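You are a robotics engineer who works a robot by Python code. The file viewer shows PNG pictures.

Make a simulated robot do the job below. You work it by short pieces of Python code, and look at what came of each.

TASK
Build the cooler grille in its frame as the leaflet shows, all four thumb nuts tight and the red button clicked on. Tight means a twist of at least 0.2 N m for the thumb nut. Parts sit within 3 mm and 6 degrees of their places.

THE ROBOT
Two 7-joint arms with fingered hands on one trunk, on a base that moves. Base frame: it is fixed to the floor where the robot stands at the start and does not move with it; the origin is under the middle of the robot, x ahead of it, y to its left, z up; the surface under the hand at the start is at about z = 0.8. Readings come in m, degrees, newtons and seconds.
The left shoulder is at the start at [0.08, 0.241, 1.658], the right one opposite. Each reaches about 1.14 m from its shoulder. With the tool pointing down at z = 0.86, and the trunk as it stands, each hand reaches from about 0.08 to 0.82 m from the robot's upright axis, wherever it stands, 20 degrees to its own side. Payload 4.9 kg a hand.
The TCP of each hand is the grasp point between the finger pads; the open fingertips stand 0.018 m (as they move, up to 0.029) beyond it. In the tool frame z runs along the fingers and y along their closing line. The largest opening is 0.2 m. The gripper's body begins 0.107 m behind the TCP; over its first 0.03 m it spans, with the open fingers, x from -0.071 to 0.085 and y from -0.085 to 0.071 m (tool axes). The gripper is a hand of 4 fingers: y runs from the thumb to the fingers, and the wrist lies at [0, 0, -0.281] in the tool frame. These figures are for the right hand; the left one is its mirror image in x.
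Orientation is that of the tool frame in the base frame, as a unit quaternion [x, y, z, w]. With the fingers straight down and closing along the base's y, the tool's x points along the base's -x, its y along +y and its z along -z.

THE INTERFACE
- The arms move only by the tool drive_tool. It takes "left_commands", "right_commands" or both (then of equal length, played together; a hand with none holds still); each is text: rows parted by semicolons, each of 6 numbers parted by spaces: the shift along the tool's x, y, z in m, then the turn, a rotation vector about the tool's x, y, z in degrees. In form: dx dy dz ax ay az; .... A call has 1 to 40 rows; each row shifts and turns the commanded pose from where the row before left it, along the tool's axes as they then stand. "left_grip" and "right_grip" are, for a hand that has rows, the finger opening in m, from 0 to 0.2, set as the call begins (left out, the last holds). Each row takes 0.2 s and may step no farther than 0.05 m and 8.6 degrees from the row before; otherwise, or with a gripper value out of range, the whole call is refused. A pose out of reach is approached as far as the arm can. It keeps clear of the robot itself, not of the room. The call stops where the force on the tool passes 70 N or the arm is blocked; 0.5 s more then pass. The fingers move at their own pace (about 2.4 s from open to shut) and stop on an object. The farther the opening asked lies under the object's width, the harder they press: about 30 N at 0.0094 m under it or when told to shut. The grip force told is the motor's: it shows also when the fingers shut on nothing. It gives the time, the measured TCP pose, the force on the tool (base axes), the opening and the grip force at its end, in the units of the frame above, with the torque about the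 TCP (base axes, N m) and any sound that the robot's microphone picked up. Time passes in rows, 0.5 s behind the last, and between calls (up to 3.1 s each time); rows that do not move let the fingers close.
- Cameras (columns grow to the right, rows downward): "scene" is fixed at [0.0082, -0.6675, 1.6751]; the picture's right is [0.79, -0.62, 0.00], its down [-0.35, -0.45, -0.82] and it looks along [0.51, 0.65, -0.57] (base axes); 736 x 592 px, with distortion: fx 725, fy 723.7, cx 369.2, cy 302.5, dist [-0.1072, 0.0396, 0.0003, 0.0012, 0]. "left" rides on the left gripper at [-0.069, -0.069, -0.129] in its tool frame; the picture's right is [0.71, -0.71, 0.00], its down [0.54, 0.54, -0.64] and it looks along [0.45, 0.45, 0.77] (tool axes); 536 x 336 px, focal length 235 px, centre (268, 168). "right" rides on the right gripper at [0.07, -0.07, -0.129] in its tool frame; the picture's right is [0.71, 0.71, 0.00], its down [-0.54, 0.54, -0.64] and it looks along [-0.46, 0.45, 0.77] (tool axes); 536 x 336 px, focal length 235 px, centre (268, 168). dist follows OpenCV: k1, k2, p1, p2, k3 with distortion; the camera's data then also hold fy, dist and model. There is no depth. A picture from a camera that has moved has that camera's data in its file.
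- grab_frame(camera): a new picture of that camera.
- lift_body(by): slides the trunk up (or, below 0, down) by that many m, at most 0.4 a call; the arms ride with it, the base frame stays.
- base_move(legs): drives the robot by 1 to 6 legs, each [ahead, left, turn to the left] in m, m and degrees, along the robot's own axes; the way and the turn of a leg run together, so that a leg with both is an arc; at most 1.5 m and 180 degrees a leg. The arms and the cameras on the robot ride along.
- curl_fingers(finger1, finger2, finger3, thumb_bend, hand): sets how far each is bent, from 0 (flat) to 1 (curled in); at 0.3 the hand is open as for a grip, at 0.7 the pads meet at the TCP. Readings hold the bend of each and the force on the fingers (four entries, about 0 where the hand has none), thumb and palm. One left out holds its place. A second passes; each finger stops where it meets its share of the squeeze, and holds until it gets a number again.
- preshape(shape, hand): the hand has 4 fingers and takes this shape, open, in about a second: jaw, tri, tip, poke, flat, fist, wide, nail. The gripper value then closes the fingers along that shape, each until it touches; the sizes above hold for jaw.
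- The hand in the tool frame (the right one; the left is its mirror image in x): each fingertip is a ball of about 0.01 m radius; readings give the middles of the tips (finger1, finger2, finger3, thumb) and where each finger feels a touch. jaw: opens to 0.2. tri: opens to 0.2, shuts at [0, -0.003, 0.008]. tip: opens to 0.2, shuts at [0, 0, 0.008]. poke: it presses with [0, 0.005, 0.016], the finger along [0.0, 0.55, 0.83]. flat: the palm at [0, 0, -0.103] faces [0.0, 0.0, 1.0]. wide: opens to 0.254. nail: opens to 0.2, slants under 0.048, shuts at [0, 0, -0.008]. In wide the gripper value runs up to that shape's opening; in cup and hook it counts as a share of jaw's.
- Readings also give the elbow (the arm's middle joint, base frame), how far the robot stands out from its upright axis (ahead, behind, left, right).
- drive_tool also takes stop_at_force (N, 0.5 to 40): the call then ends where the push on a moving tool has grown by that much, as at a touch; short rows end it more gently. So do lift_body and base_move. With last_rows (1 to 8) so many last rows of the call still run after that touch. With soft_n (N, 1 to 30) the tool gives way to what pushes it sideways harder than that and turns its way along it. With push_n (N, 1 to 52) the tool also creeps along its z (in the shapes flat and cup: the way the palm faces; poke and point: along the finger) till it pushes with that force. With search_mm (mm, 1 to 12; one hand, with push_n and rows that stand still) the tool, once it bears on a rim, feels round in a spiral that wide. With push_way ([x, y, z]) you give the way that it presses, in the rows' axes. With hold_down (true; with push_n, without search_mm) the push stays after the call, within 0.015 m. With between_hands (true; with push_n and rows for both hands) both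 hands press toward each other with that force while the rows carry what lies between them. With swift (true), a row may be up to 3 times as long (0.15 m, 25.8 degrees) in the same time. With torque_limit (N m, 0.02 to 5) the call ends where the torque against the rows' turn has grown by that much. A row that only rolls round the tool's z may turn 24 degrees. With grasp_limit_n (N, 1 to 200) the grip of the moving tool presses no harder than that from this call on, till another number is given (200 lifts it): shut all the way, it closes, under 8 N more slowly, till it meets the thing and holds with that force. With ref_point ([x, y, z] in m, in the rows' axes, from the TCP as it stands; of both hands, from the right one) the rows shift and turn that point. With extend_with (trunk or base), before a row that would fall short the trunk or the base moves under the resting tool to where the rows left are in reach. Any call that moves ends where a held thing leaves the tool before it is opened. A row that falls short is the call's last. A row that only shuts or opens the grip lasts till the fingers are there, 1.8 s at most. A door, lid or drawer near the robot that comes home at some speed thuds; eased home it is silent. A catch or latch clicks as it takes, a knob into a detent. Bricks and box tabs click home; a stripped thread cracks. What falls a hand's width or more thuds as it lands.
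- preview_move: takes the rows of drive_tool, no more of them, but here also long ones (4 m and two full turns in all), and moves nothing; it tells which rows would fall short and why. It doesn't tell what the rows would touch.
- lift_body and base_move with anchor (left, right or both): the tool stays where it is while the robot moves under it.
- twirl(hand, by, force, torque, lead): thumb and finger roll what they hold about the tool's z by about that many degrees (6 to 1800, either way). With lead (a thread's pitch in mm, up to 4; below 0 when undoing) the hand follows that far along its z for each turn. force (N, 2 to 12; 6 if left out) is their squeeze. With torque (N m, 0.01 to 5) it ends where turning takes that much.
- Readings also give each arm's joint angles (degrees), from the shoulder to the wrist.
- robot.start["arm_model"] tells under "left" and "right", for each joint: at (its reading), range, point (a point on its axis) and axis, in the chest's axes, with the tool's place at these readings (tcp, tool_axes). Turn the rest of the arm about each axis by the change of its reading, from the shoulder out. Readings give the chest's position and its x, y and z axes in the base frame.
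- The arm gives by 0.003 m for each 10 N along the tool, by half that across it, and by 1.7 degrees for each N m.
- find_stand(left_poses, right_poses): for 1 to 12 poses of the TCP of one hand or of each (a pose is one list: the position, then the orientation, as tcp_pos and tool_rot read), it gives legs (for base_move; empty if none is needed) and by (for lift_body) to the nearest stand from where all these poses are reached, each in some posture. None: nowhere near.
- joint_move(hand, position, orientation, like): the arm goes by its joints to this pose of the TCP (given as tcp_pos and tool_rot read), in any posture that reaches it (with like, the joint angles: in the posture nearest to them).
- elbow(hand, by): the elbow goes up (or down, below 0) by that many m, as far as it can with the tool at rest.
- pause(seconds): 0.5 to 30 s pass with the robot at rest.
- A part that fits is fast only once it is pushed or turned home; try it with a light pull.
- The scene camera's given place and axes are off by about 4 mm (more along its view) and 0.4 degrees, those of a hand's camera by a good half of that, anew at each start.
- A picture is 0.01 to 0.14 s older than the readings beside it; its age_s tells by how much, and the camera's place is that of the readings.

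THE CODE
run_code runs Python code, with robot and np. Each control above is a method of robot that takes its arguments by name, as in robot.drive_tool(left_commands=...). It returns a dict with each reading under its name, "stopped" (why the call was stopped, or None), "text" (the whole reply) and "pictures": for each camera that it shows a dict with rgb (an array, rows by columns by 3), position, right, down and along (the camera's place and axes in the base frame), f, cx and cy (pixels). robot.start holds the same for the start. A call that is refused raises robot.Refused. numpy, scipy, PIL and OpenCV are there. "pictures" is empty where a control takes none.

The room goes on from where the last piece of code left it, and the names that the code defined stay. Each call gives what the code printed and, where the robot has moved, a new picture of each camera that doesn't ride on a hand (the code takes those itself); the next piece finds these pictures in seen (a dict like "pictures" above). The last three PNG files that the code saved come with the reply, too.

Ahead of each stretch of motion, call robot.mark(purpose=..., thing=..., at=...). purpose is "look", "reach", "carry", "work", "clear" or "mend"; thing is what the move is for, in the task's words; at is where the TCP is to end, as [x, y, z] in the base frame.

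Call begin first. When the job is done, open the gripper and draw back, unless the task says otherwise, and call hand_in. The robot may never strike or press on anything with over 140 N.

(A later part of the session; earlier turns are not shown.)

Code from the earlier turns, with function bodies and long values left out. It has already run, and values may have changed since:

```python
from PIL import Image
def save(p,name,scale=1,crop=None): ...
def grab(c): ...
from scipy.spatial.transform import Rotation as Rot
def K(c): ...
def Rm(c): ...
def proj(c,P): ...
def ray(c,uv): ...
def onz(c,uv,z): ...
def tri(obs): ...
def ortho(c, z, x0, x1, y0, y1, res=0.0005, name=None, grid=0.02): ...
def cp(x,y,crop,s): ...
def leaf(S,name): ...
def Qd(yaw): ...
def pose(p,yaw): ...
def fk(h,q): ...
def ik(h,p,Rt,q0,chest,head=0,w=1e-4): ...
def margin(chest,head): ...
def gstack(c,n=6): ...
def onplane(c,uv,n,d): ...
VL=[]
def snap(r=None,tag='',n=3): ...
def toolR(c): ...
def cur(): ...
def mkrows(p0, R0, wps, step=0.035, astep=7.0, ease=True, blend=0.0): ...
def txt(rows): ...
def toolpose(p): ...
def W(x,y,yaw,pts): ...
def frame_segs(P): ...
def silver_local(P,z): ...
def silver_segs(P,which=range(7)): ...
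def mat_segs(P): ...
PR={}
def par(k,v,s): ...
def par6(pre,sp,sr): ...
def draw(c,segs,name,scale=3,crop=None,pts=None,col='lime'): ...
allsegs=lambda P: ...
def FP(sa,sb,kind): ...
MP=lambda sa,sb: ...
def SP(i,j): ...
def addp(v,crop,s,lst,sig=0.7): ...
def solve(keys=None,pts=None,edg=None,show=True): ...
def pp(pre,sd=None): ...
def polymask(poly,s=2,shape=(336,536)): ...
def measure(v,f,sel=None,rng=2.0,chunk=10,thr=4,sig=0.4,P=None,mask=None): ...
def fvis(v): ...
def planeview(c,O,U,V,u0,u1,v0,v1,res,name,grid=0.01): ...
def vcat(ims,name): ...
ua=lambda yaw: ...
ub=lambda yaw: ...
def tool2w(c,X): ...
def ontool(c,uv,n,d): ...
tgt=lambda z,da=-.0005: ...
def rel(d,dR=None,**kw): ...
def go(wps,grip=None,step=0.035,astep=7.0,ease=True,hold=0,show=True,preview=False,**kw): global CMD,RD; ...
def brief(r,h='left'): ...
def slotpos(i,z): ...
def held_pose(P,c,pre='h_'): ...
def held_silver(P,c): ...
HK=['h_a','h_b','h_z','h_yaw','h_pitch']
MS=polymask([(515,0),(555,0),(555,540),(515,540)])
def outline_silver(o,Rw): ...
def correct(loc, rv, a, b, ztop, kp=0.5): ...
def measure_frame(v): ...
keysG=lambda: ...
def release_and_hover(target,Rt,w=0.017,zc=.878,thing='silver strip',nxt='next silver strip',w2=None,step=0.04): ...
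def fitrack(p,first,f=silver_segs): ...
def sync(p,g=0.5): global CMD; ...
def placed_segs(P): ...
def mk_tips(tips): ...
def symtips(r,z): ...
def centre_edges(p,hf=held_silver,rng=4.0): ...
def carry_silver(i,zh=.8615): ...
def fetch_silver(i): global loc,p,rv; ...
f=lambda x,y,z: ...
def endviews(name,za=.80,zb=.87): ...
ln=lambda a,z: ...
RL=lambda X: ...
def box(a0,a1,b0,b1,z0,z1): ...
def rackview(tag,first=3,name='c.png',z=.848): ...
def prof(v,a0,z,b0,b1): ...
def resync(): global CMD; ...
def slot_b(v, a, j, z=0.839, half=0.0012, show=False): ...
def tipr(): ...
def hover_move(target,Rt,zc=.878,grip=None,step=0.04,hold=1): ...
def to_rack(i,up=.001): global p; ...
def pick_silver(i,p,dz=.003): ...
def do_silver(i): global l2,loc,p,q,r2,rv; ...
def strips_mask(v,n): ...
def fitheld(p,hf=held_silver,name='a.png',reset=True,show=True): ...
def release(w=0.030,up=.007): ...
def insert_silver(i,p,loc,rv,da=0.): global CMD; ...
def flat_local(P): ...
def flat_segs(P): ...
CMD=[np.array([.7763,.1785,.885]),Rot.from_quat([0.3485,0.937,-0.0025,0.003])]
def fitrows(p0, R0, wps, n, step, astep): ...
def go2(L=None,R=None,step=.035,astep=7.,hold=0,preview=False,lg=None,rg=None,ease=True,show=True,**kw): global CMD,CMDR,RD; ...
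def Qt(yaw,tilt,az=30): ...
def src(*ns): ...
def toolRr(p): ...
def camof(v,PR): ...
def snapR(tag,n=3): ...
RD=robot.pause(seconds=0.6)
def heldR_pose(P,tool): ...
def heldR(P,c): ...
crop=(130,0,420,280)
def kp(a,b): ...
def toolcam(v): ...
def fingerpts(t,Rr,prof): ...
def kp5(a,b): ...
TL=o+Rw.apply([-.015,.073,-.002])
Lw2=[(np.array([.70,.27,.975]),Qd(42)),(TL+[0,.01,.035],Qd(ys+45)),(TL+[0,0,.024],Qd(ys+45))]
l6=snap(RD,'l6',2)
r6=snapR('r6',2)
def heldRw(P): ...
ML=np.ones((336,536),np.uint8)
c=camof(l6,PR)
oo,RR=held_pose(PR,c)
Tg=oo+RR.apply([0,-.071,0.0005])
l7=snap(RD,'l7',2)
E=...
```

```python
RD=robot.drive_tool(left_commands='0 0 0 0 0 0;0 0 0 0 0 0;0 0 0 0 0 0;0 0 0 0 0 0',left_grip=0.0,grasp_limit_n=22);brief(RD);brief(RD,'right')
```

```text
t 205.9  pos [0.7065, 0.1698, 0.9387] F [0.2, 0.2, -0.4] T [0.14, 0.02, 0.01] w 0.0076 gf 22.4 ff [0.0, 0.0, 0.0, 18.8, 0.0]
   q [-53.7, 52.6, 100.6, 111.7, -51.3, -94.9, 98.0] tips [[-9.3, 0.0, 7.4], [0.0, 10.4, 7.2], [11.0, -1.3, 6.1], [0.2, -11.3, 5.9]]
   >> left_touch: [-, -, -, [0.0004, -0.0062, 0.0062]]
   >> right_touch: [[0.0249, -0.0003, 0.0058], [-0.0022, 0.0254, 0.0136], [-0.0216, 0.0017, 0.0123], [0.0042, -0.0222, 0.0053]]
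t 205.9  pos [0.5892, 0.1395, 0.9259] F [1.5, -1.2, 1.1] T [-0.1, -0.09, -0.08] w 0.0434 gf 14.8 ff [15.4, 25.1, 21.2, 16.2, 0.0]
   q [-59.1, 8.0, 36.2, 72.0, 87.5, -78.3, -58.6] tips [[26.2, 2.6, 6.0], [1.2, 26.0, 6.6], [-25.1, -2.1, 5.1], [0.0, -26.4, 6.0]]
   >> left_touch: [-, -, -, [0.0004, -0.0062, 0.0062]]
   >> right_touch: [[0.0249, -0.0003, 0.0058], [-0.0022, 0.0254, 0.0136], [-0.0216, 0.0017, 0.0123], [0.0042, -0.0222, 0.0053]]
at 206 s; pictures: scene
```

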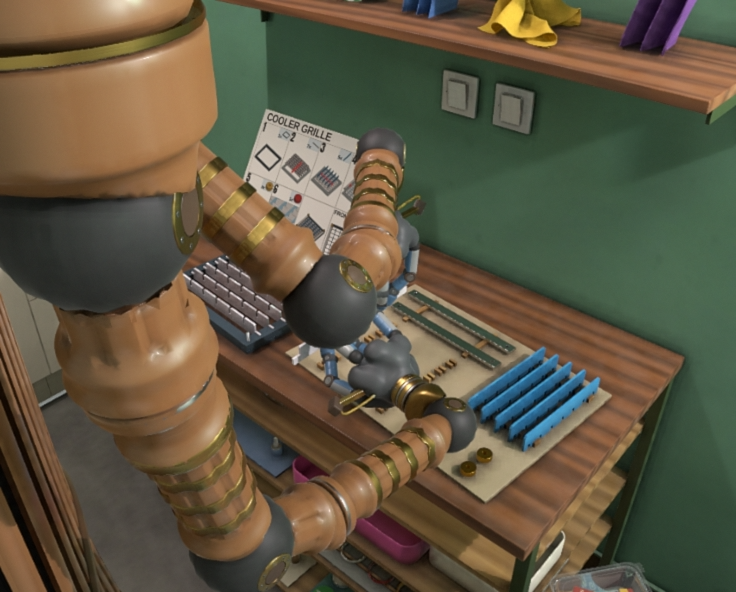

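```python
l8=snap(RD,'l8',2);par6('vl8_',.0004,.08);r8=snapR('r8',2)
save(l8,'a.png',4,(170,30,370,240));save(r8,'b.png',4,(180,110,400,270))
for v in VL[-30:]:
    r_=v['rd']
    if r_ and r_['left_grip_force']>5: print(v['tag'],r_['left_grip_force'],r_['left_finger forces'],(np.array(r_['left_fingertips'])*1e3).round(1).tolist(),r_['left_width'])
```

```text
x13 20.1 [20.0, 20.0, 21.6, 0.1, 21.0, 0.0] [[-13.8, 0.7, 5.6], [-1.2, 12.2, 5.8], [11.5, -2.0, 6.4], [0.2, -12.8, 5.5]] 0.014
x14 19.8 [19.8, 21.7, 22.0, 0.0, 19.1, 0.0] [[-13.8, 0.7, 5.6], [-0.3, 12.0, 5.6], [10.8, -1.8, 6.4], [0.2, -12.8, 5.9]] 0.014
x15 8.4 [7.3, 7.9, 8.5, 0.0, 6.7, 0.0] [[-13.8, 0.7, 5.6], [-0.8, 12.3, 5.9], [11.9, -0.6, 6.9], [0.2, -12.8, 5.9]] 0.0137
y1 9.7 [8.8, 8.4, 10.5, 0.0, 9.0, 0.0] [[-12.9, -0.2, 5.8], [-1.1, 11.6, 5.3], [11.0, -1.7, 6.1], [0.2, -12.8, 5.9]] 0.0147
p2_1_34 10.1 [8.8, 8.2, 10.5, 0.0, 9.1, 0.1] [[-12.9, -0.2, 5.8], [-1.1, 11.6, 5.3], [11.0, -1.7, 6.1], [0.2, -12.8, 5.9]] 0.0147
p3_1_35 11.3 [10.7, 10.6, 11.8, 0.0, 12.2, 0.0] [[-12.9, -0.2, 5.8], [-1.1, 11.6, 5.3], [11.0, -1.7, 6.1], [0.2, -12.8, 5.9]] 0.0146
y3 13.3 [11.9, 11.6, 14.3, 0.0, 15.0, 0.1] [[-11.6, -0.7, 6.5], [-1.1, 11.6, 5.3], [11.0, -1.7, 6.1], [0.0, -13.1, 5.9]] 0.0147
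p1_2 14.7 [15.0, 12.9, 14.3, 0.1, 17.0, 0.0] [[-13.3, 0.3, 6.6], [-1.6, 11.9, 6.8], [10.6, -0.9, 7.2], [0.4, -11.8, 8.1]] 0.007
p2_2_39 14.7 [15.8, 13.5, 15.2, 0.1, 17.7, 0.0] [[-13.3, 0.3, 6.6], [-1.6, 11.9, 6.8], [10.6, -0.9, 7.2], [0.4, -11.8, 8.1]] 0.007
p3_2_40 15.2 [17.9, 14.9, 15.4, 0.1, 19.2, 0.0] [[-13.3, 0.3, 6.6], [-1.6, 11.9, 6.8], [10.6, -0.9, 7.2], [0.4, -11.8, 8.1]] 0.0073
p1_3 15.1 [15.9, 14.6, 14.7, 0.1, 16.3, 0.1] [[-12.0, -0.5, 7.5], [-1.1, 12.2, 7.6], [11.9, -0.1, 7.4], [0.1, -12.0, 7.0]] 0.009
p2_3_43 15.1 [16.4, 14.3, 14.7, 0.0, 16.5, 0.0] [[-12.0, -0.5, 7.5], [-1.1, 12.2, 7.6], [11.9, -0.1, 7.4], [0.1, -12.0, 7.0]] 0.009
p3_3_44 15.0 [17.3, 15.1, 14.6, 0.1, 18.3, 0.0] [[-12.0, -0.5, 7.5], [0.2, 11.7, 6.5], [11.9, -0.1, 7.4], [0.1, -12.0, 7.0]] 0.0091
p4_3 15.3 [17.4, 15.9, 15.8, 0.1, 17.4, 0.0] [[-12.0, -0.5, 7.5], [0.2, 11.7, 6.5], [11.9, -0.1, 7.4], [0.1, -12.0, 7.0]] 0.0086
p1_4 15.3 [14.6, 13.4, 13.7, 0.1, 14.5, 0.0] [[-12.7, 0.8, 6.7], [-0.8, 12.1, 7.3], [11.9, 0.2, 6.3], [0.4, -12.1, 7.2]] 0.0087
p2_4_48 15.0 [15.1, 14.3, 14.4, 0.0, 15.2, 0.0] [[-12.7, 0.8, 6.7], [-0.8, 12.1, 7.3], [11.9, 0.2, 6.3], [0.4, -12.1, 7.2]] 0.0086
p3_4_49 14.7 [16.9, 14.9, 16.5, 0.1, 16.4, 0.0] [[-12.7, 0.8, 6.7], [-1.0, 11.6, 7.2], [11.9, 0.2, 6.3], [0.4, -12.1, 7.2]] 0.0092
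p1_5 14.7 [15.0, 13.4, 13.0, 0.0, 15.2, 0.0] [[-11.8, -0.2, 6.5], [-1.1, 12.1, 7.1], [12.4, -1.7, 7.0], [-0.2, -11.8, 6.9]] 0.0081
p2_5_52 15.1 [15.9, 13.7, 13.6, 0.0, 16.2, 0.0] [[-11.8, -0.2, 6.5], [-1.1, 12.1, 7.1], [12.4, -1.7, 7.0], [-0.2, -11.8, 6.9]] 0.0089
p3_5_53 15.0 [18.5, 14.9, 14.6, 0.0, 17.0, 0.1] [[-11.8, -0.2, 6.5], [-0.1, 11.8, 6.7], [12.4, -1.7, 7.0], [-0.2, -11.8, 6.9]] 0.0088
p1_6 10.3 [0.1, 0.1, 0.0, 0.0, 0.1, 0.0] [[-10.9, -0.3, 9.6], [0.0, 11.1, 9.5], [11.0, 0.7, 8.7], [-0.2, -10.0, 10.0]] 0.0001
d1 10.3 [0.1, 0.1, 0.0, 0.0, 0.1, 0.0] [[-10.9, -0.3, 9.6], [0.0, 11.1, 9.5], [11.0, 0.7, 8.7], [-0.2, -10.0, 10.0]] 0.0001
l8 22.4 [0.0, 0.0, 0.0, 0.0, 18.8, 0.0] [[-9.3, 0.0, 7.4], [0.0, 10.4, 7.2], [11.0, -1.3, 6.1], [0.2, -11.3, 5.9]] 0.0076
at 206 s; pictures: a.png, b.png
```

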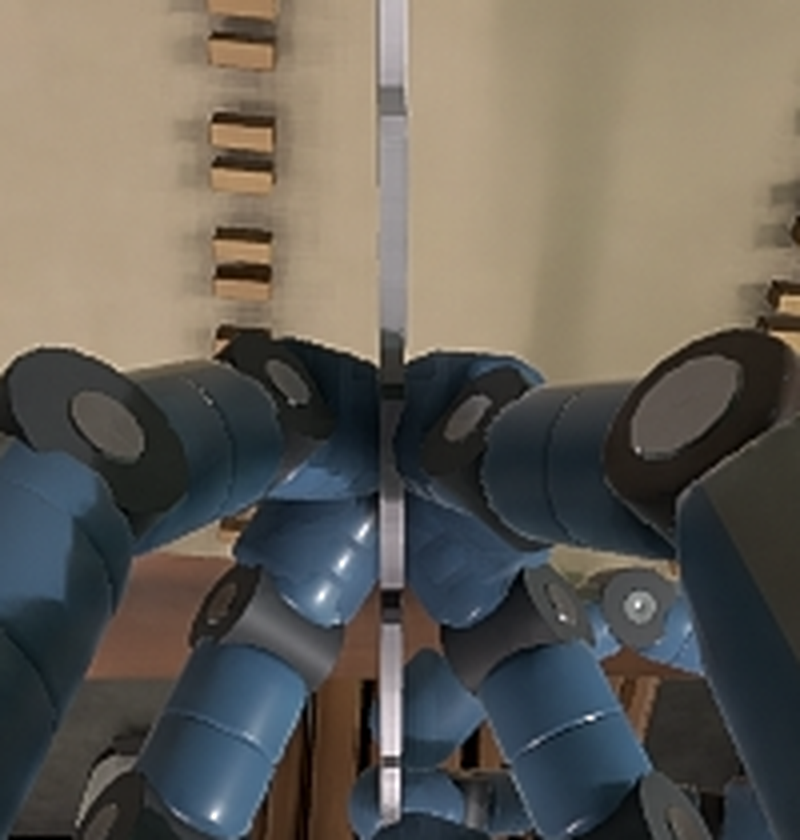

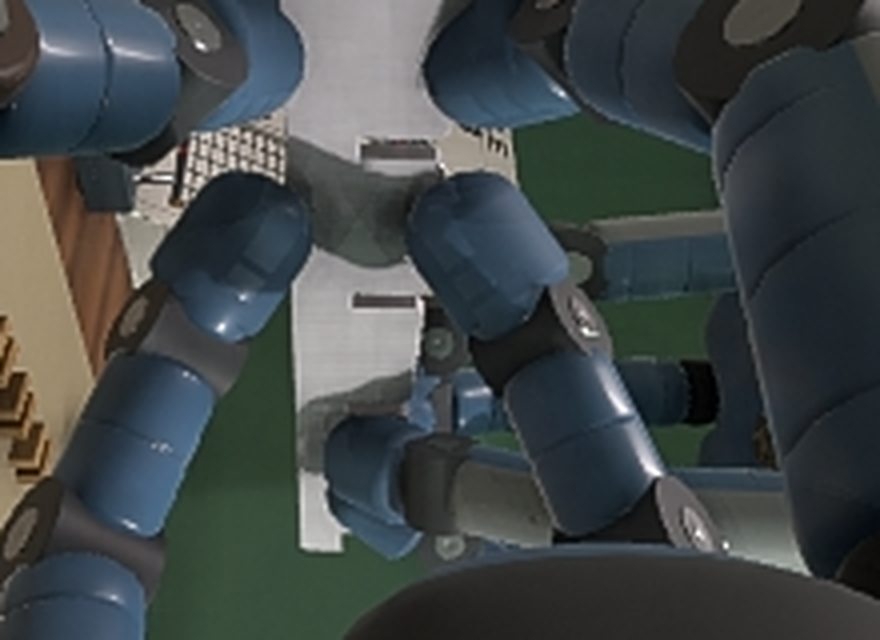

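```python
RD=robot.pause(seconds=0.5);brief(RD);brief(RD,'right')
```

```text
t 206.4  pos [0.7065, 0.1697, 0.9387] F [0.4, 0.8, 0.0] T [0.12, 0.03, 0.04] w 0.0076 gf 21.9 ff [0.0, 0.0, 0.0, 18.9, 0.1]
   q [-53.7, 52.6, 100.6, 111.7, -51.3, -94.9, 98.0] tips [[-9.3, 0.0, 7.4], [0.0, 10.4, 7.2], [11.0, -1.3, 6.1], [0.2, -11.3, 5.9]]
   >> left_touch: [-, -, -, [0.0002, -0.0067, 0.0056]]
   >> right_touch: [[0.0247, 0.0007, 0.0065], [-0.0018, 0.025, 0.0129], [-0.022, 0.0016, 0.0136], [0.0033, -0.0226, 0.0058]]
t 206.4  pos [0.5892, 0.1395, 0.9259] F [-0.9, -0.6, -0.2] T [-0.08, -0.06, -0.09] w 0.0434 gf 15.3 ff [15.5, 25.2, 21.4, 16.3, 0.0]
   q [-59.1, 8.0, 36.2, 72.0, 87.5, -78.3, -58.6] tips [[26.2, 2.6, 6.0], [1.2, 26.0, 6.6], [-25.1, -2.1, 5.1], [0.0, -26.4, 6.0]]
   >> left_touch: [-, -, -, [0.0002, -0.0067, 0.0056]]
   >> right_touch: [[0.0247, 0.0007, 0.0065], [-0.0018, 0.025, 0.0129], [-0.022, 0.0016, 0.0136], [0.0033, -0.0226, 0.0058]]
at 206 s; pictures: scene
```

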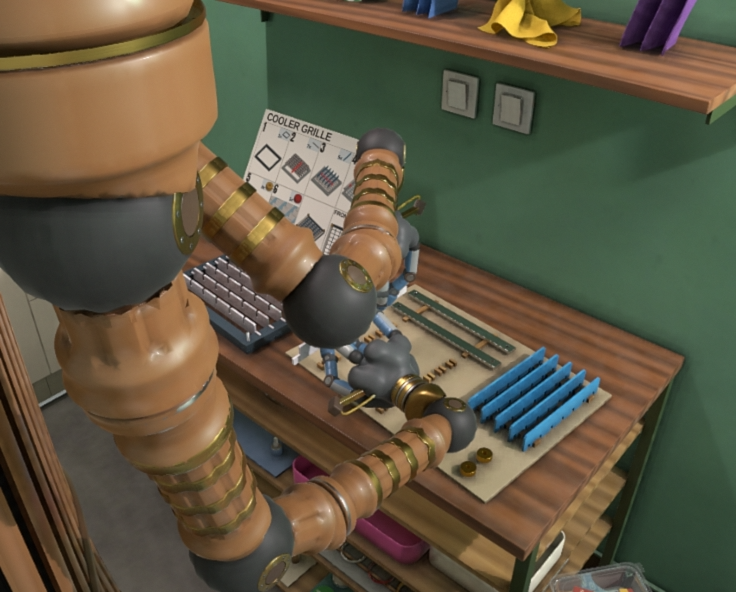

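```python
byt={v['tag']:v for v in VL}
ims=[Image.fromarray(byt[k]['rgb']).crop((205,95,335,225)).resize((520,520),Image.LANCZOS) for k in('l8','p1_5','x13','d1')]
I=Image.new('RGB',(1040,1040));[I.paste(m,((i%2)*520,(i//2)*520)) for i,m in enumerate(ims)];I.save('a.png')
for k in('l8','p1_5','x13','d1'): print(k,byt[k]['rd']['left_bend'],byt[k]['rd'].get('left_touch'))
print(RD['text'])
```

```text
l8 [0.7, 0.7, 0.7, 0.68] [None, None, None, [0.0004, -0.0062, 0.0062]]
p1_5 [0.69, 0.7, 0.7, 0.68] [[-0.0076, -0.0023, 0.0072], [0.0036, 0.0072, 0.0066], [0.0068, 0.0023, 0.0072], [-0.0028, -0.0066, 0.0075]]
x13 [0.7, 0.7, 0.7, 0.67] [[-0.0084, -0.0036, 0.0132], [0.0024, 0.0074, 0.005], [0.007, 0.0021, 0.011], [-0.0034, -0.0078, 0.0054]]
d1 [0.69, 0.68, 0.69, 0.7] None
time_s: 206.4
left_tcp_pos: [0.7065, 0.1697, 0.9387]
left_tool_rot: [-0.462, 0.887, 0.0, 0.001]
left_ft_force: [0.4, 0.8, 0.0]
left_mean force: [0.84, 0.24, 0.19]
left_torque: [0.12, 0.03, 0.04]
left_width: 0.0076
left_grip_force: 21.9
left_shape: jaw
left_bend: [0.7, 0.7, 0.7, 0.68]
left_finger forces: [0.0, 0.0, 0.0, 0.0, 18.9, 0.1]
left_fingertips: [[-0.0093, 0.0, 0.0074], [0.0, 0.0104, 0.0072], [0.011, -0.0013, 0.0061], [0.0002, -0.0113, 0.0059]]
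left_touch: [-, -, -, [0.0002, -0.0067, 0.0056]]
left_joint angles: [-53.7, 52.6, 100.6, 111.7, -51.3, -94.9, 98.0]
left_elbow: [0.3959, -0.1103, 1.2128]
right_tcp_pos: [0.5892, 0.1395, 0.9259]
right_tool_rot: [0.265, 0.656, 0.659, -0.256]
right_ft_force: [-0.9, -0.6, -0.2]
right_mean force: [-0.56, -0.28, 0.42]
right_torque: [-0.08, -0.06, -0.09]
right_width: 0.0434
right_grip_force: 15.3
right_shape: jaw
right_bend: [0.64, 0.64, 0.65, 0.62]
right_finger forces: [15.5, 25.2, 21.4, 0.1, 16.3, 0.0]
right_fingertips: [[0.0262, 0.0026, 0.006], [0.0012, 0.026, 0.0066], [-0.0251, -0.0021, 0.0051], [0.0, -0.0264, 0.006]]
right_touch: [[0.0247, 0.0007, 0.0065], [-0.0018, 0.025, 0.0129], [-0.022, 0.0016, 0.0136], [0.0033, -0.0226, 0.0058]]
right_joint angles: [-59.1, 8.0, 36.2, 72.0, 87.5, -78.3, -58.6]
right_elbow: [0.1934, -0.2208, 1.0497]
trunk travel left (down, up): [-0.507, 0.333]
robot x, y, heading: [0.0881, -0.0181, -12.8]
stands out: [0.679, 0.3, 0.396, 0.348]
chest position: [0.0928, -0.021, 1.4877]
chest axes: [[0.9745, -0.2242, -0.0034], [0.2242, 0.9745, -0.0003], [0.0034, -0.0005, 1.0]]
at 206 s; pictures: a.png
```

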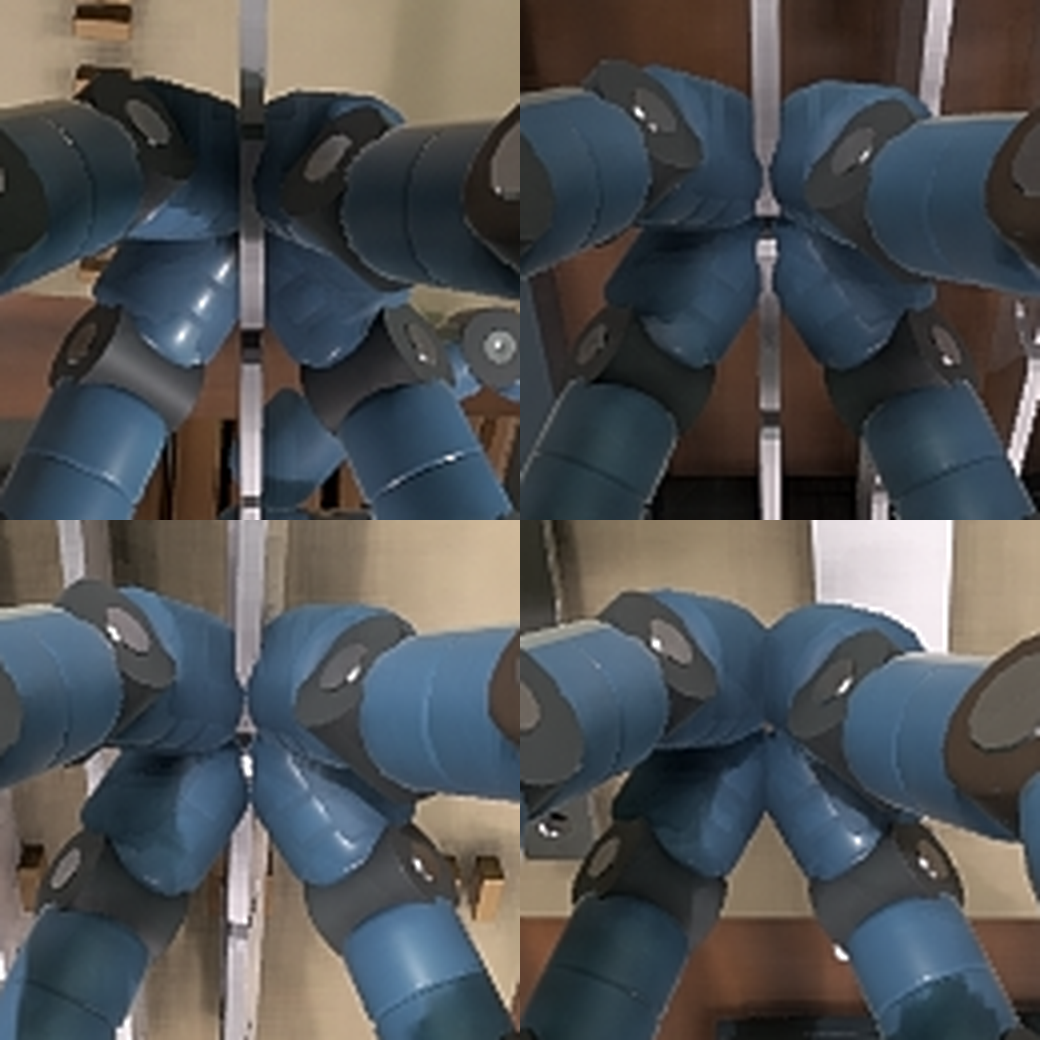

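```python
RD=robot.drive_tool(left_commands='0 0 0 0 0 0;0 0 0 0 0 0',left_grip=0.0,grasp_limit_n=15);brief(RD);brief(RD,'right')
```

```text
t 207.3  pos [0.7065, 0.1697, 0.9387] F [0.3, 1.0, 0.3] T [0.11, 0.02, 0.0] w 0.0075 gf 15.2 ff [0.0, 0.0, 0.0, 15.3, 0.1]
   q [-53.7, 52.6, 100.6, 111.7, -51.3, -94.9, 98.0] tips [[-9.3, 0.0, 7.4], [0.0, 10.4, 7.2], [11.0, -1.3, 6.1], [-0.6, -11.0, 7.0]]
   >> left_touch: [-, -, -, [0.0002, -0.007, 0.0064]]
   >> right_touch: [[0.0241, -0.0006, 0.0062], [-0.0019, 0.0251, 0.0131], [-0.0218, 0.0025, 0.0135], [0.0038, -0.0223, 0.0055]]
t 207.3  pos [0.5893, 0.1394, 0.9259] F [-0.9, -1.5, -0.6] T [-0.08, -0.05, -0.09] w 0.0434 gf 15.3 ff [15.5, 24.8, 21.6, 16.2, 0.1]
   q [-59.1, 8.0, 36.2, 72.0, 87.5, -78.3, -58.6] tips [[26.2, 3.8, 6.0], [1.2, 26.0, 6.6], [-25.1, -2.1, 5.1], [0.0, -26.4, 6.0]]
   >> left_touch: [-, -, -, [0.0002, -0.007, 0.0064]]
   >> right_touch: [[0.0241, -0.0006, 0.0062], [-0.0019, 0.0251, 0.0131], [-0.0218, 0.0025, 0.0135], [0.0038, -0.0223, 0.0055]]
at 207 s; pictures: scene
```

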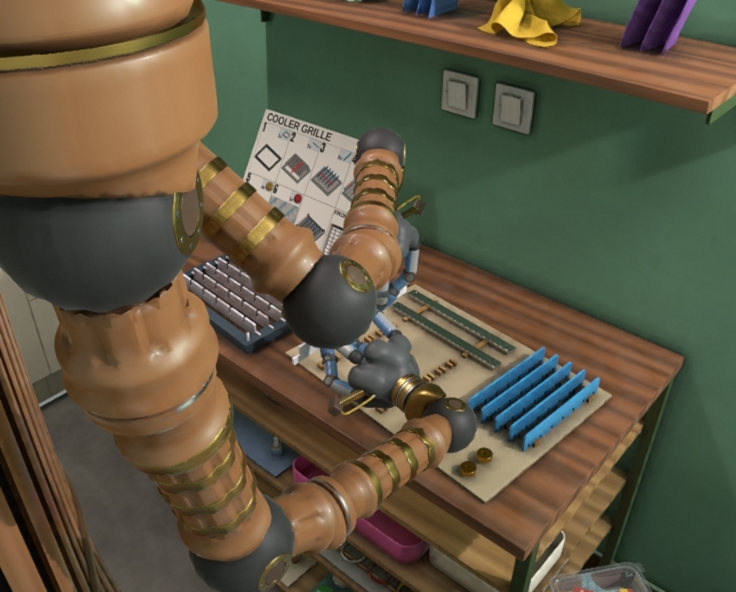

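```python
RD=robot.drive_tool(left_commands='0 0 0 0 0 0;0 0 0 0 0 0',left_grip=0.03);brief(RD);brief(RD,'right')
l9=snap(RD,'l9',2);par6('vl9_',.0004,.08);r9=snapR('r9',2)
for rg in(3,1.5):
    E=[measure(l9,held_silver,lambda n:n=='side',rng=rg,thr=8,mask=ML,sig=.3)];solve(['h_a','h_yaw'],[],E)
pp('h_')
draw(camof(l9,PR),held_silver(PR,camof(l9,PR))[1],'a.png',4,(190,0,350,240),E[0][4]);save(r9,'b.png',4,(180,110,400,270))
```

```text
t 209.0  pos [0.7064, 0.1696, 0.9388] F [-0.4, 0.4, 0.1] T [0.03, 0.02, 0.01] w 0.0297 gf 0.0 ff [0.0, 0.0, 0.1, 0.1, 0.0]
   q [-53.6, 52.7, 100.6, 111.8, -51.2, -95.0, 97.9] tips [[-24.6, -0.8, 7.5], [0.0, 24.3, 8.7], [24.0, 0.1, 8.8], [0.4, -25.0, 7.9]]
   >> right_touch: [[0.0237, -0.0001, 0.0061], [-0.0018, 0.0254, 0.013], [-0.0222, 0.002, 0.0129], [0.0046, -0.0213, 0.0067]]
t 209.0  pos [0.5893, 0.1397, 0.9259] F [1.1, 0.9, -0.4] T [-0.01, 0.05, -0.01] w 0.0434 gf 14.6 ff [15.7, 24.3, 23.4, 16.3, 0.0]
   q [-59.0, 8.2, 36.2, 71.7, 87.6, -78.5, -58.6] tips [[26.2, 3.8, 6.0], [1.2, 26.0, 6.6], [-25.1, -2.1, 5.1], [0.0, -26.4, 6.0]]
   >> right_touch: [[0.0237, -0.0001, 0.0061], [-0.0018, 0.0254, 0.013], [-0.0222, 0.002, 0.0129], [0.0046, -0.0213, 0.0067]]
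 edge l9 held_silver 20 med|r| px 0.14
 edge l9 held_silver 22 med|r| px 0.11
h_a=0.0003  h_b=0.0710  h_z=0.0013  h_yaw=0.3619  h_pitch=0.0000
at 209 s; pictures: scene, a.png, b.png
```

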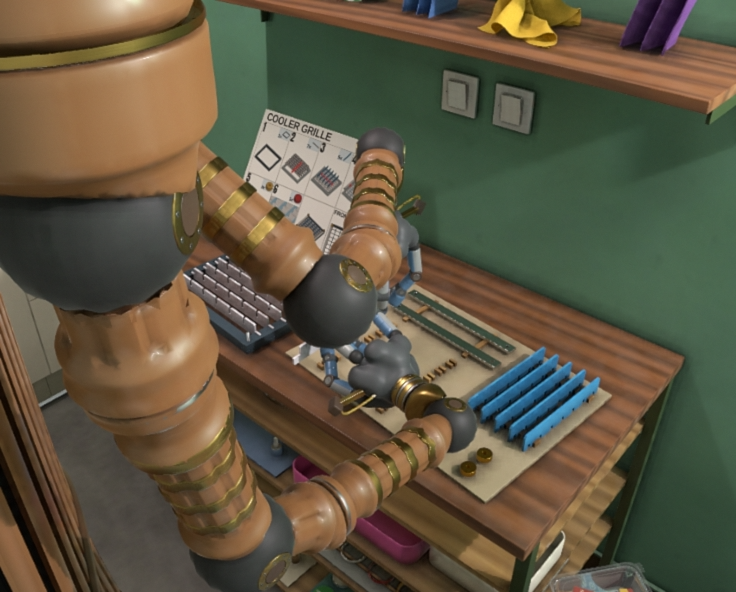

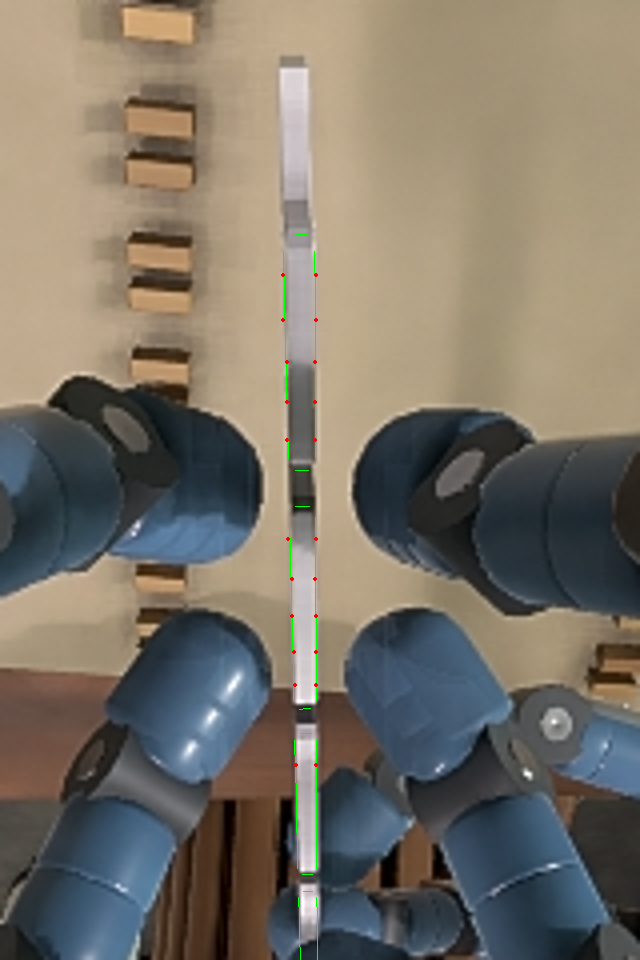

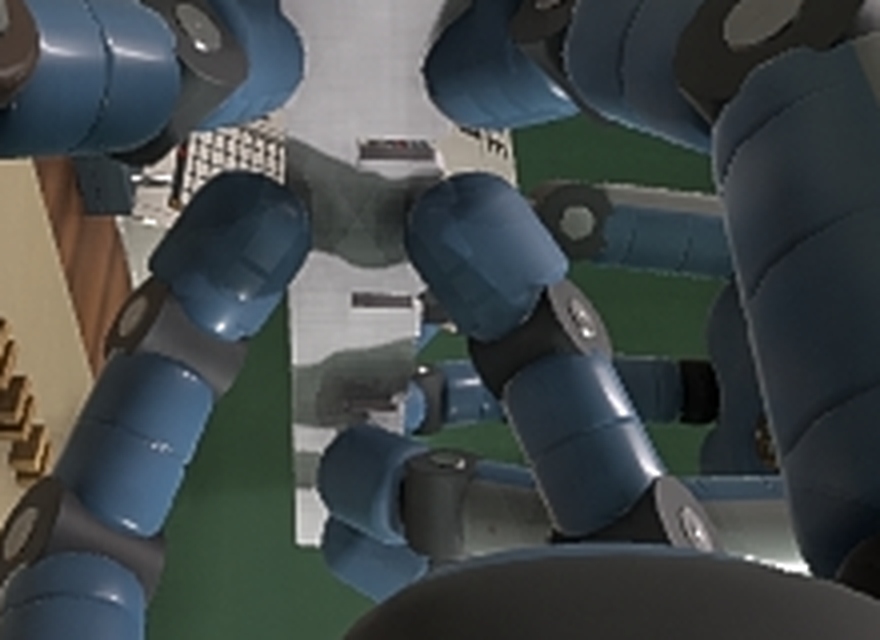

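```python
CMD=[np.array([0.70744473,0.16782734,0.94093097]),CMD[1]]
rel([0,0,.003],grip=.0175,step=.002,ease=False,hold=1)
RD=robot.drive_tool(left_commands='0 0 0 0 0 0;0 0 0 0 0 0;0 0 0 0 0 0;0 0 0 0 0 0',left_grip=0.0,grasp_limit_n=16);brief(RD);brief(RD,'right')
l10=snap(RD,'l10',2);par6('vl10_',.0004,.08);save(l10,'a.png',4,(170,30,370,240))
```

```text
t 210.1  pos [0.7066, 0.1703, 0.941] F [0.0, 0.7, 0.2] T [0.01, 0.03, 0.0] w 0.019 gf 4.2 ff [1.1, 1.2, 0.9, 0.8, 0.1]
   q [-53.6, 52.8, 100.5, 111.9, -51.4, -95.2, 97.9] tips [[-14.7, 1.1, 4.5], [0.0, 14.4, 5.8], [14.2, -1.1, 5.9], [-0.8, -15.6, 4.9]]
   >> left_touch: [[-0.0073, -0.0048, 0.0064], [0.0045, 0.0084, 0.006], [0.0076, 0.0055, 0.0054], [-0.0063, -0.0092, 0.0052]]
   >> right_touch: [[0.0242, 0.0002, 0.0058], [-0.0019, 0.0258, 0.013], [-0.0217, 0.0024, 0.0131], [0.0042, -0.0223, 0.0057]]
   err mm [-0.8  2.5 -2.9] deg [-0.12 -0.17 -0.18]
t 210.8 STOPPED pos [0.7067, 0.1703, 0.9409] F [0.0, 0.4, -0.1] T [0.08, 0.05, -0.03] w 0.017 gf 15.4 ff [0.0, 0.1, 10.2, 10.3, 0.1]
   q [-53.6, 52.7, 100.4, 111.9, -51.4, -95.1, 97.9] tips [[-11.3, -0.9, 5.4], [-0.2, 10.6, 4.9], [11.1, -1.0, 4.4], [-0.9, -11.7, 5.2]]
   >> left_touch: [-, -, [0.0052, 0.0002, 0.0038], [-0.0014, -0.0064, 0.0043]]
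   >> right_touch: [[0.0243, -0.0001, 0.0057], [-0.002, 0.0251, 0.0132], [-0.0224, 0.0015, 0.0133], [0.004, -0.0223, 0.0055]]
   >> stopped in row 1 (left hand): the held thing left the tool; the commanded pose is now the measured one
t 210.8 STOPPED pos [0.5894, 0.1394, 0.926] F [0.1, -1.2, -0.2] T [-0.05, -0.09, -0.05] w 0.0434 gf 15.5 ff [15.4, 25.4, 20.2, 16.8, 0.1]
   q [-59.1, 8.0, 36.2, 71.9, 87.6, -78.3, -58.7] tips [[25.7, 1.6, 5.3], [1.2, 26.0, 6.6], [-25.2, -1.2, 5.1], [0.0, -26.4, 6.0]]
   >> left_touch: [-, -, [0.0052, 0.0002, 0.0038], [-0.0014, -0.0064, 0.0043]]
   >> right_touch: [[0.0243, -0.0001, 0.0057], [-0.002, 0.0251, 0.0132], [-0.0224, 0.0015, 0.0133], [0.004, -0.0223, 0.0055]]
   >> stopped in row 1 (left hand): the held thing left the tool; the commanded pose is now the measured one
at 211 s; pictures: scene, a.png
```

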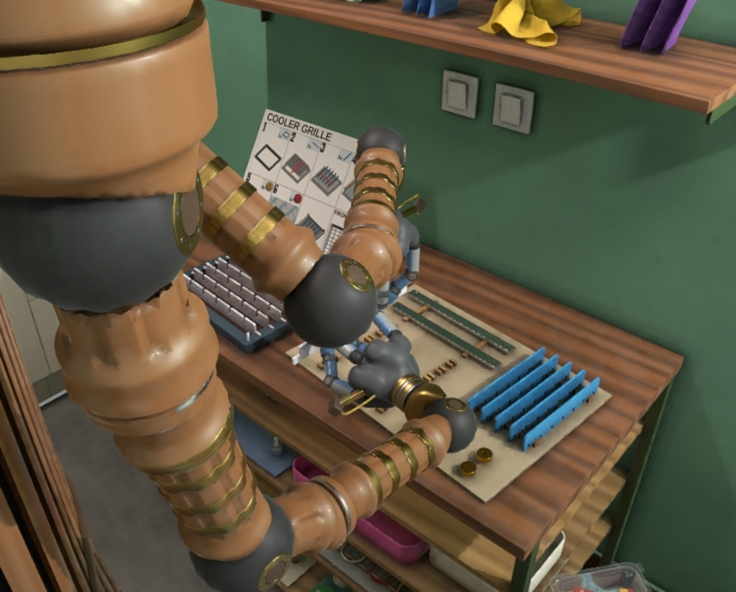

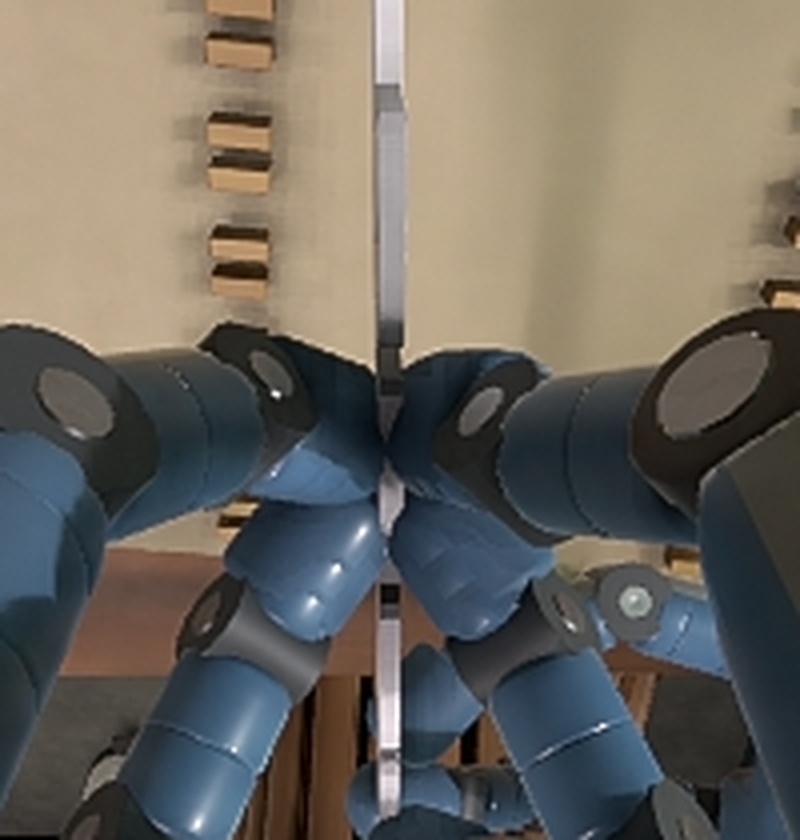

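```python
RD=robot.drive_tool(left_commands='0 0 0 0 0 0',left_grip=0.028);brief(RD)
RD=robot.drive_tool(left_commands='0 0 0 0 0 0;0 0 0 0 0 0;0 0 0 0 0 0',left_grip=0.0,grasp_limit_n=7);brief(RD)
l11=snap(RD,'l11',2);par6('vl11_',.0004,.08);save(l11,'a.png',4,(170,30,370,240))
```

```text
t 212.3  pos [0.7067, 0.17, 0.9412] F [0.4, 0.6, 0.1] T [0.0, 0.0, 0.02] w 0.0254 gf 0.1 ff [0.0, 0.1, 0.0, 0.0, 0.0]
   q [-53.6, 52.8, 100.4, 111.9, -51.4, -95.2, 97.9] tips [[-16.3, 0.6, 4.5], [-0.1, 17.3, 5.3], [16.6, -1.5, 4.0], [-0.1, -16.7, 5.6]]
   >> right_touch: [[0.0241, -0.0005, 0.0063], [-0.0011, 0.0255, 0.0143], [-0.0214, 0.0019, 0.013], [0.0042, -0.0216, 0.0057]]
t 214.2  pos [0.7068, 0.1701, 0.9411] F [1.3, -0.2, -0.8] T [0.01, -0.02, -0.03] w 0.0063 gf 6.8 ff [7.0, 6.0, 5.2, 8.2, 0.1]
   q [-53.6, 52.8, 100.4, 111.9, -51.4, -95.1, 97.9] tips [[-13.0, 1.2, 7.7], [-1.8, 14.5, 7.9], [12.1, 0.0, 7.5], [-0.1, -11.8, 7.9]]
   >> left_touch: [[-0.0083, -0.0026, 0.0082], [0.0032, 0.0079, 0.0078], [0.0074, 0.0022, 0.0085], [-0.004, -0.0076, 0.0081]]
   >> right_touch: [[0.024, 0.0004, 0.0058], [-0.0028, 0.0248, 0.0128], [-0.0222, 0.0018, 0.013], [0.0039, -0.0217, 0.006]]
at 214 s; pictures: scene, a.png
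```

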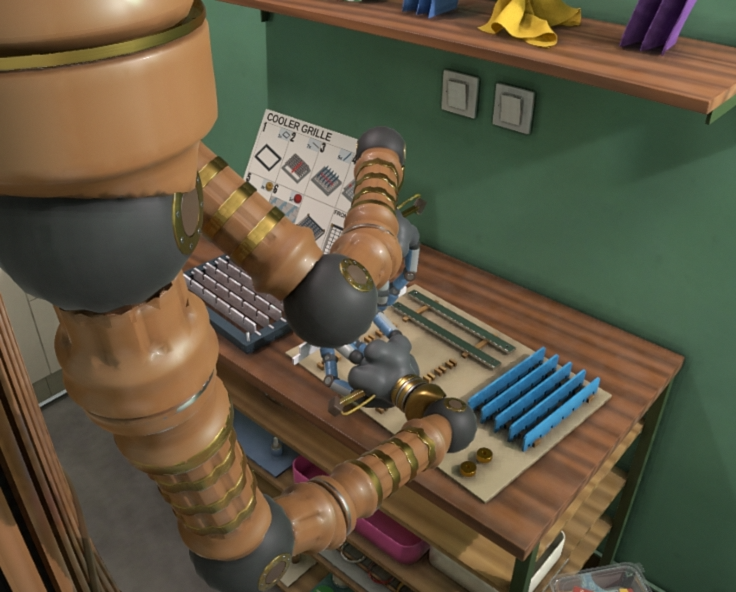

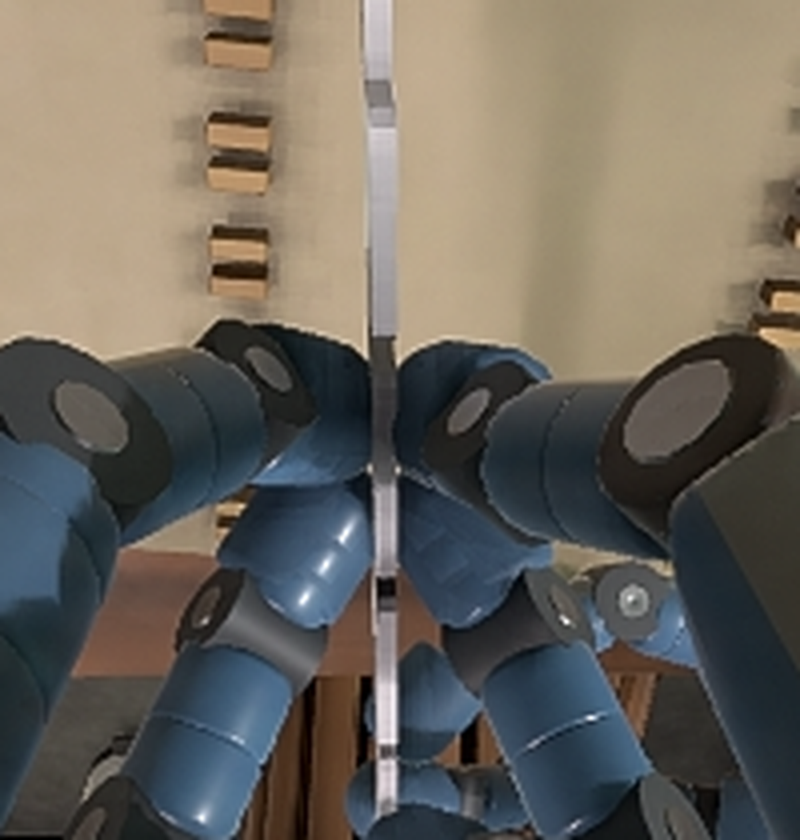

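```python
RD=robot.drive_tool(left_commands='0 0 0 0 0 0',grasp_limit_n=12);brief(RD)
```

```text
t 214.9  pos [0.7068, 0.1701, 0.941] F [1.0, 0.2, -0.8] T [0.02, -0.05, -0.01] w 0.0059 gf 11.6 ff [11.8, 10.0, 9.5, 13.4, 0.1]
   q [-53.6, 52.8, 100.5, 111.9, -51.3, -95.1, 97.9] tips [[-13.0, 1.2, 7.7], [-1.0, 12.7, 6.4], [12.1, 0.0, 7.5], [-0.1, -11.8, 7.9]]
   >> left_touch: [[-0.0077, -0.0032, 0.0074], [0.0036, 0.0085, 0.0081], [0.0056, 0.0018, 0.007], [-0.0027, -0.0069, 0.0077]]
   >> right_touch: [[0.0237, -0.0002, 0.0061], [-0.0025, 0.0248, 0.013], [-0.0217, 0.0019, 0.0135], [0.0038, -0.0227, 0.0057]]
at 215 s; pictures: scene
```

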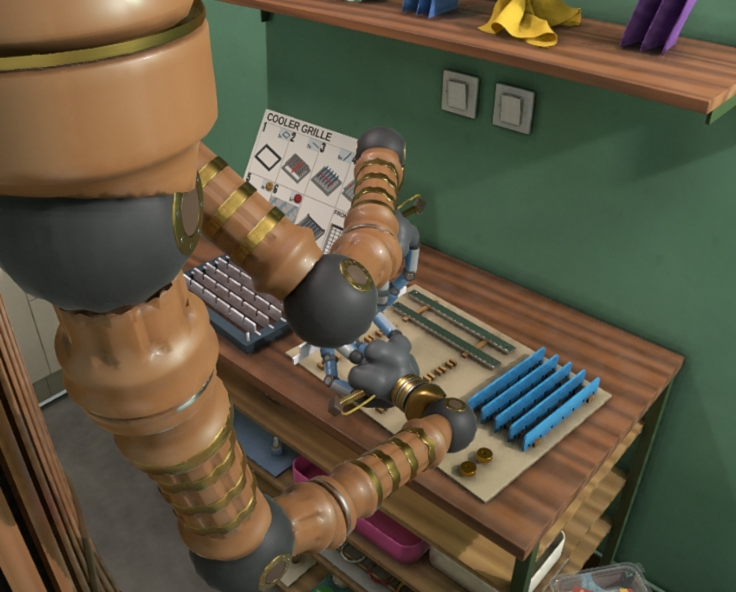

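```python
robot.mark(purpose='clear',thing='silver strip 7',at=[.59,.11,.925])
RD=robot.drive_tool(right_commands='0 0 0 0 0 0;0 0 0 0 0 0',right_grip=0.07);brief(RD);brief(RD,'right')
l12=snap(RD,'l12',2);par6('vl12_',.0004,.08);r12=snapR('r12',2);save(l12,'a.png',4,(170,30,370,280));save(r12,'b.png',3,crop)
```

```text
t 217.2  pos [0.7067, 0.17, 0.9411] F [0.8, -0.7, 0.5] T [0.01, -0.01, -0.04] w 0.0057 gf 12.2 ff [12.7, 9.9, 10.6, 14.1, 0.0]
   q [-53.6, 52.8, 100.5, 111.9, -51.3, -95.1, 97.9] tips [[-13.0, 1.2, 7.7], [-1.0, 12.7, 6.4], [12.1, 0.0, 7.5], [-0.1, -11.8, 7.9]]
   >> left_touch: [[-0.0087, -0.0031, 0.0073], [0.0037, 0.0081, 0.0084], [0.0075, 0.0031, 0.0072], [-0.0032, -0.0074, 0.0081]]
   >> right joints allow a turn about the tool's z of: [230.0, -110.0]
t 217.2  pos [0.5897, 0.1408, 0.9246] F [-0.7, 0.0, 0.3] T [0.0, 0.02, 0.0] w 0.0683 gf 0.0 ff [0.1, 0.0, 0.0, 0.1, 0.1]
   q [-59.0, 8.3, 36.2, 71.5, 87.5, -78.5, -58.8] tips [[44.6, -0.4, 8.4], [0.0, 45.4, 8.3], [-44.7, 0.5, 7.7], [0.8, -45.0, 8.3]]
   >> left_touch: [[-0.0087, -0.0031, 0.0073], [0.0037, 0.0081, 0.0084], [0.0075, 0.0031, 0.0072], [-0.0032, -0.0074, 0.0081]]
   >> right joints allow a turn about the tool's z of: [230.0, -110.0]
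at 217 s; pictures: scene, a.png, b.png
```

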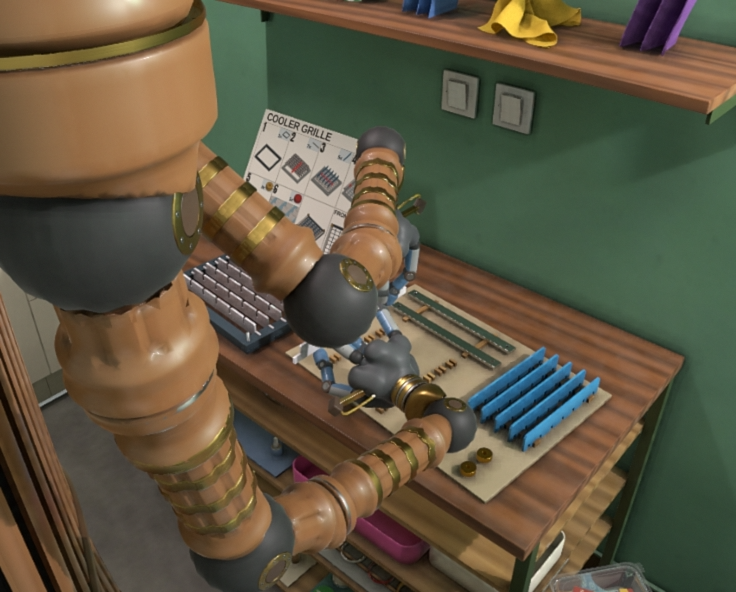

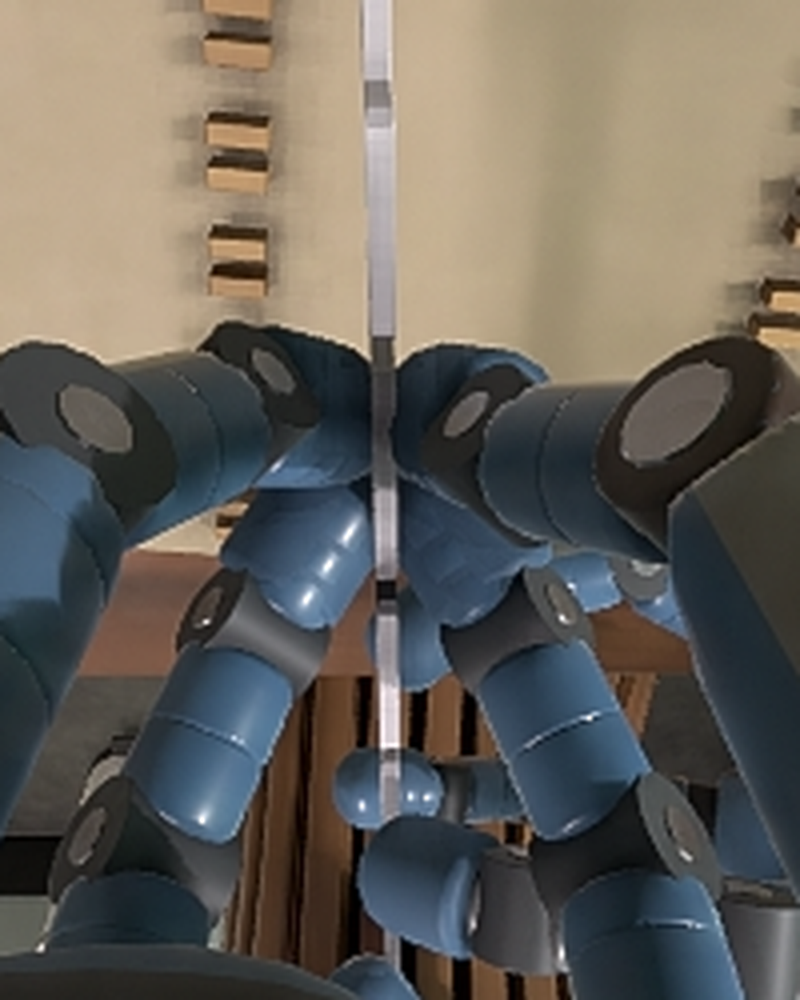

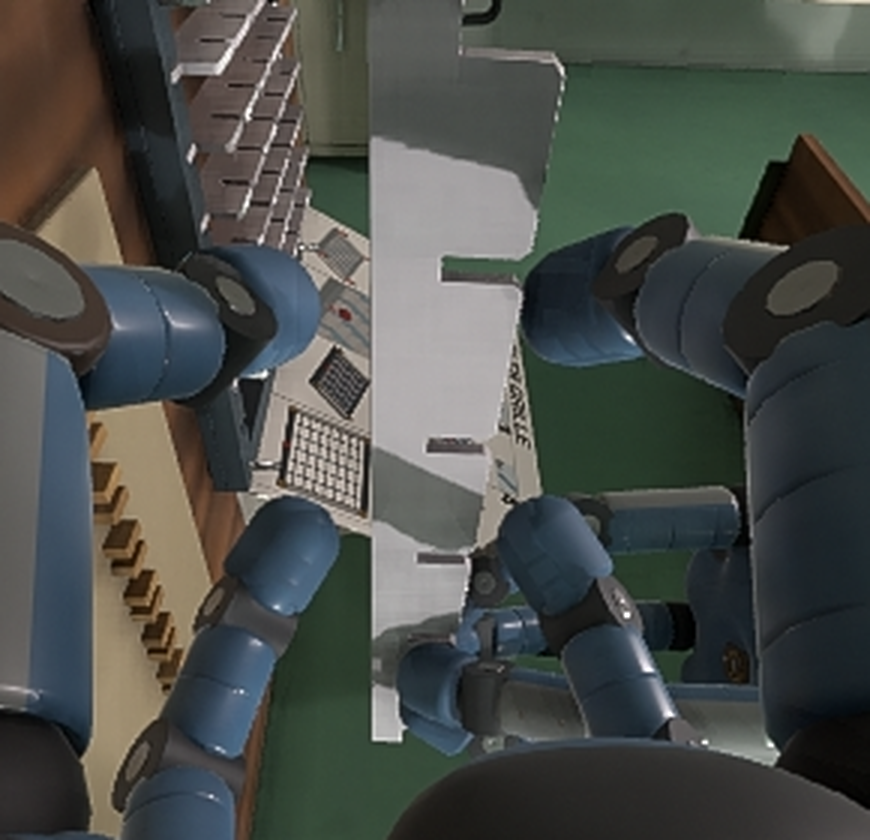

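```python
for k,v,s in zip(HK,[0,0.071,-.001,0.5,0],[.003,.003,.002,2,1.5]): par(k,v,s)
MS2=MS.copy();MS2[235:]=0
for rg in(3,1.5,1.2):
    E=[measure(l12,held_silver,lambda n:n=='side',rng=rg,thr=8,mask=MS2,sig=.3),centre_edges(l12,held_silver,rg+1)]
    sd=solve(HK,[],E)
pp('h_',sd)
c=camof(l12,PR);draw(c,held_silver(PR,c)[1],'a.png',4,(190,0,350,260),np.concatenate([e[4] for e in E]))
o,Rw=held_pose(PR,c)
# overlay in the right picture
sg=flat_local(PR)[1];X=np.stack([np.full(sg.shape[:2],0.002),sg[...,1],-(sg[...,0]+.015)],-1)
for s in(1,-1):
    X[...,0]=.002*s;Xw=o+Rw.apply(X.reshape(-1,3)).reshape(X.shape)
    if Rw.apply([s,0,0])[1]<0: draw(camof(r12,PR),Xw,'b.png',3,crop)
CMD=[np.array(RD['left_tcp_pos']),Rot.from_quat(RD['left_tool_rot'])]
```

```text
edge l12 held_silver 28 med|r| px 0.18
 edge l12 held_silver 5 med|r| px 0.37
 edge l12 held_silver 27 med|r| px 0.17
 edge l12 held_silver 5 med|r| px 0.09
 edge l12 held_silver 27 med|r| px 0.18
 edge l12 held_silver 5 med|r| px 0.08
h_a=0.0001(0.0001)  h_b=0.0702(0.0007)  h_z=-0.0008(0.0007)  h_yaw=0.4573(0.0623)  h_pitch=0.5101(0.2560)
at 217 s; pictures: a.png, b.png
```

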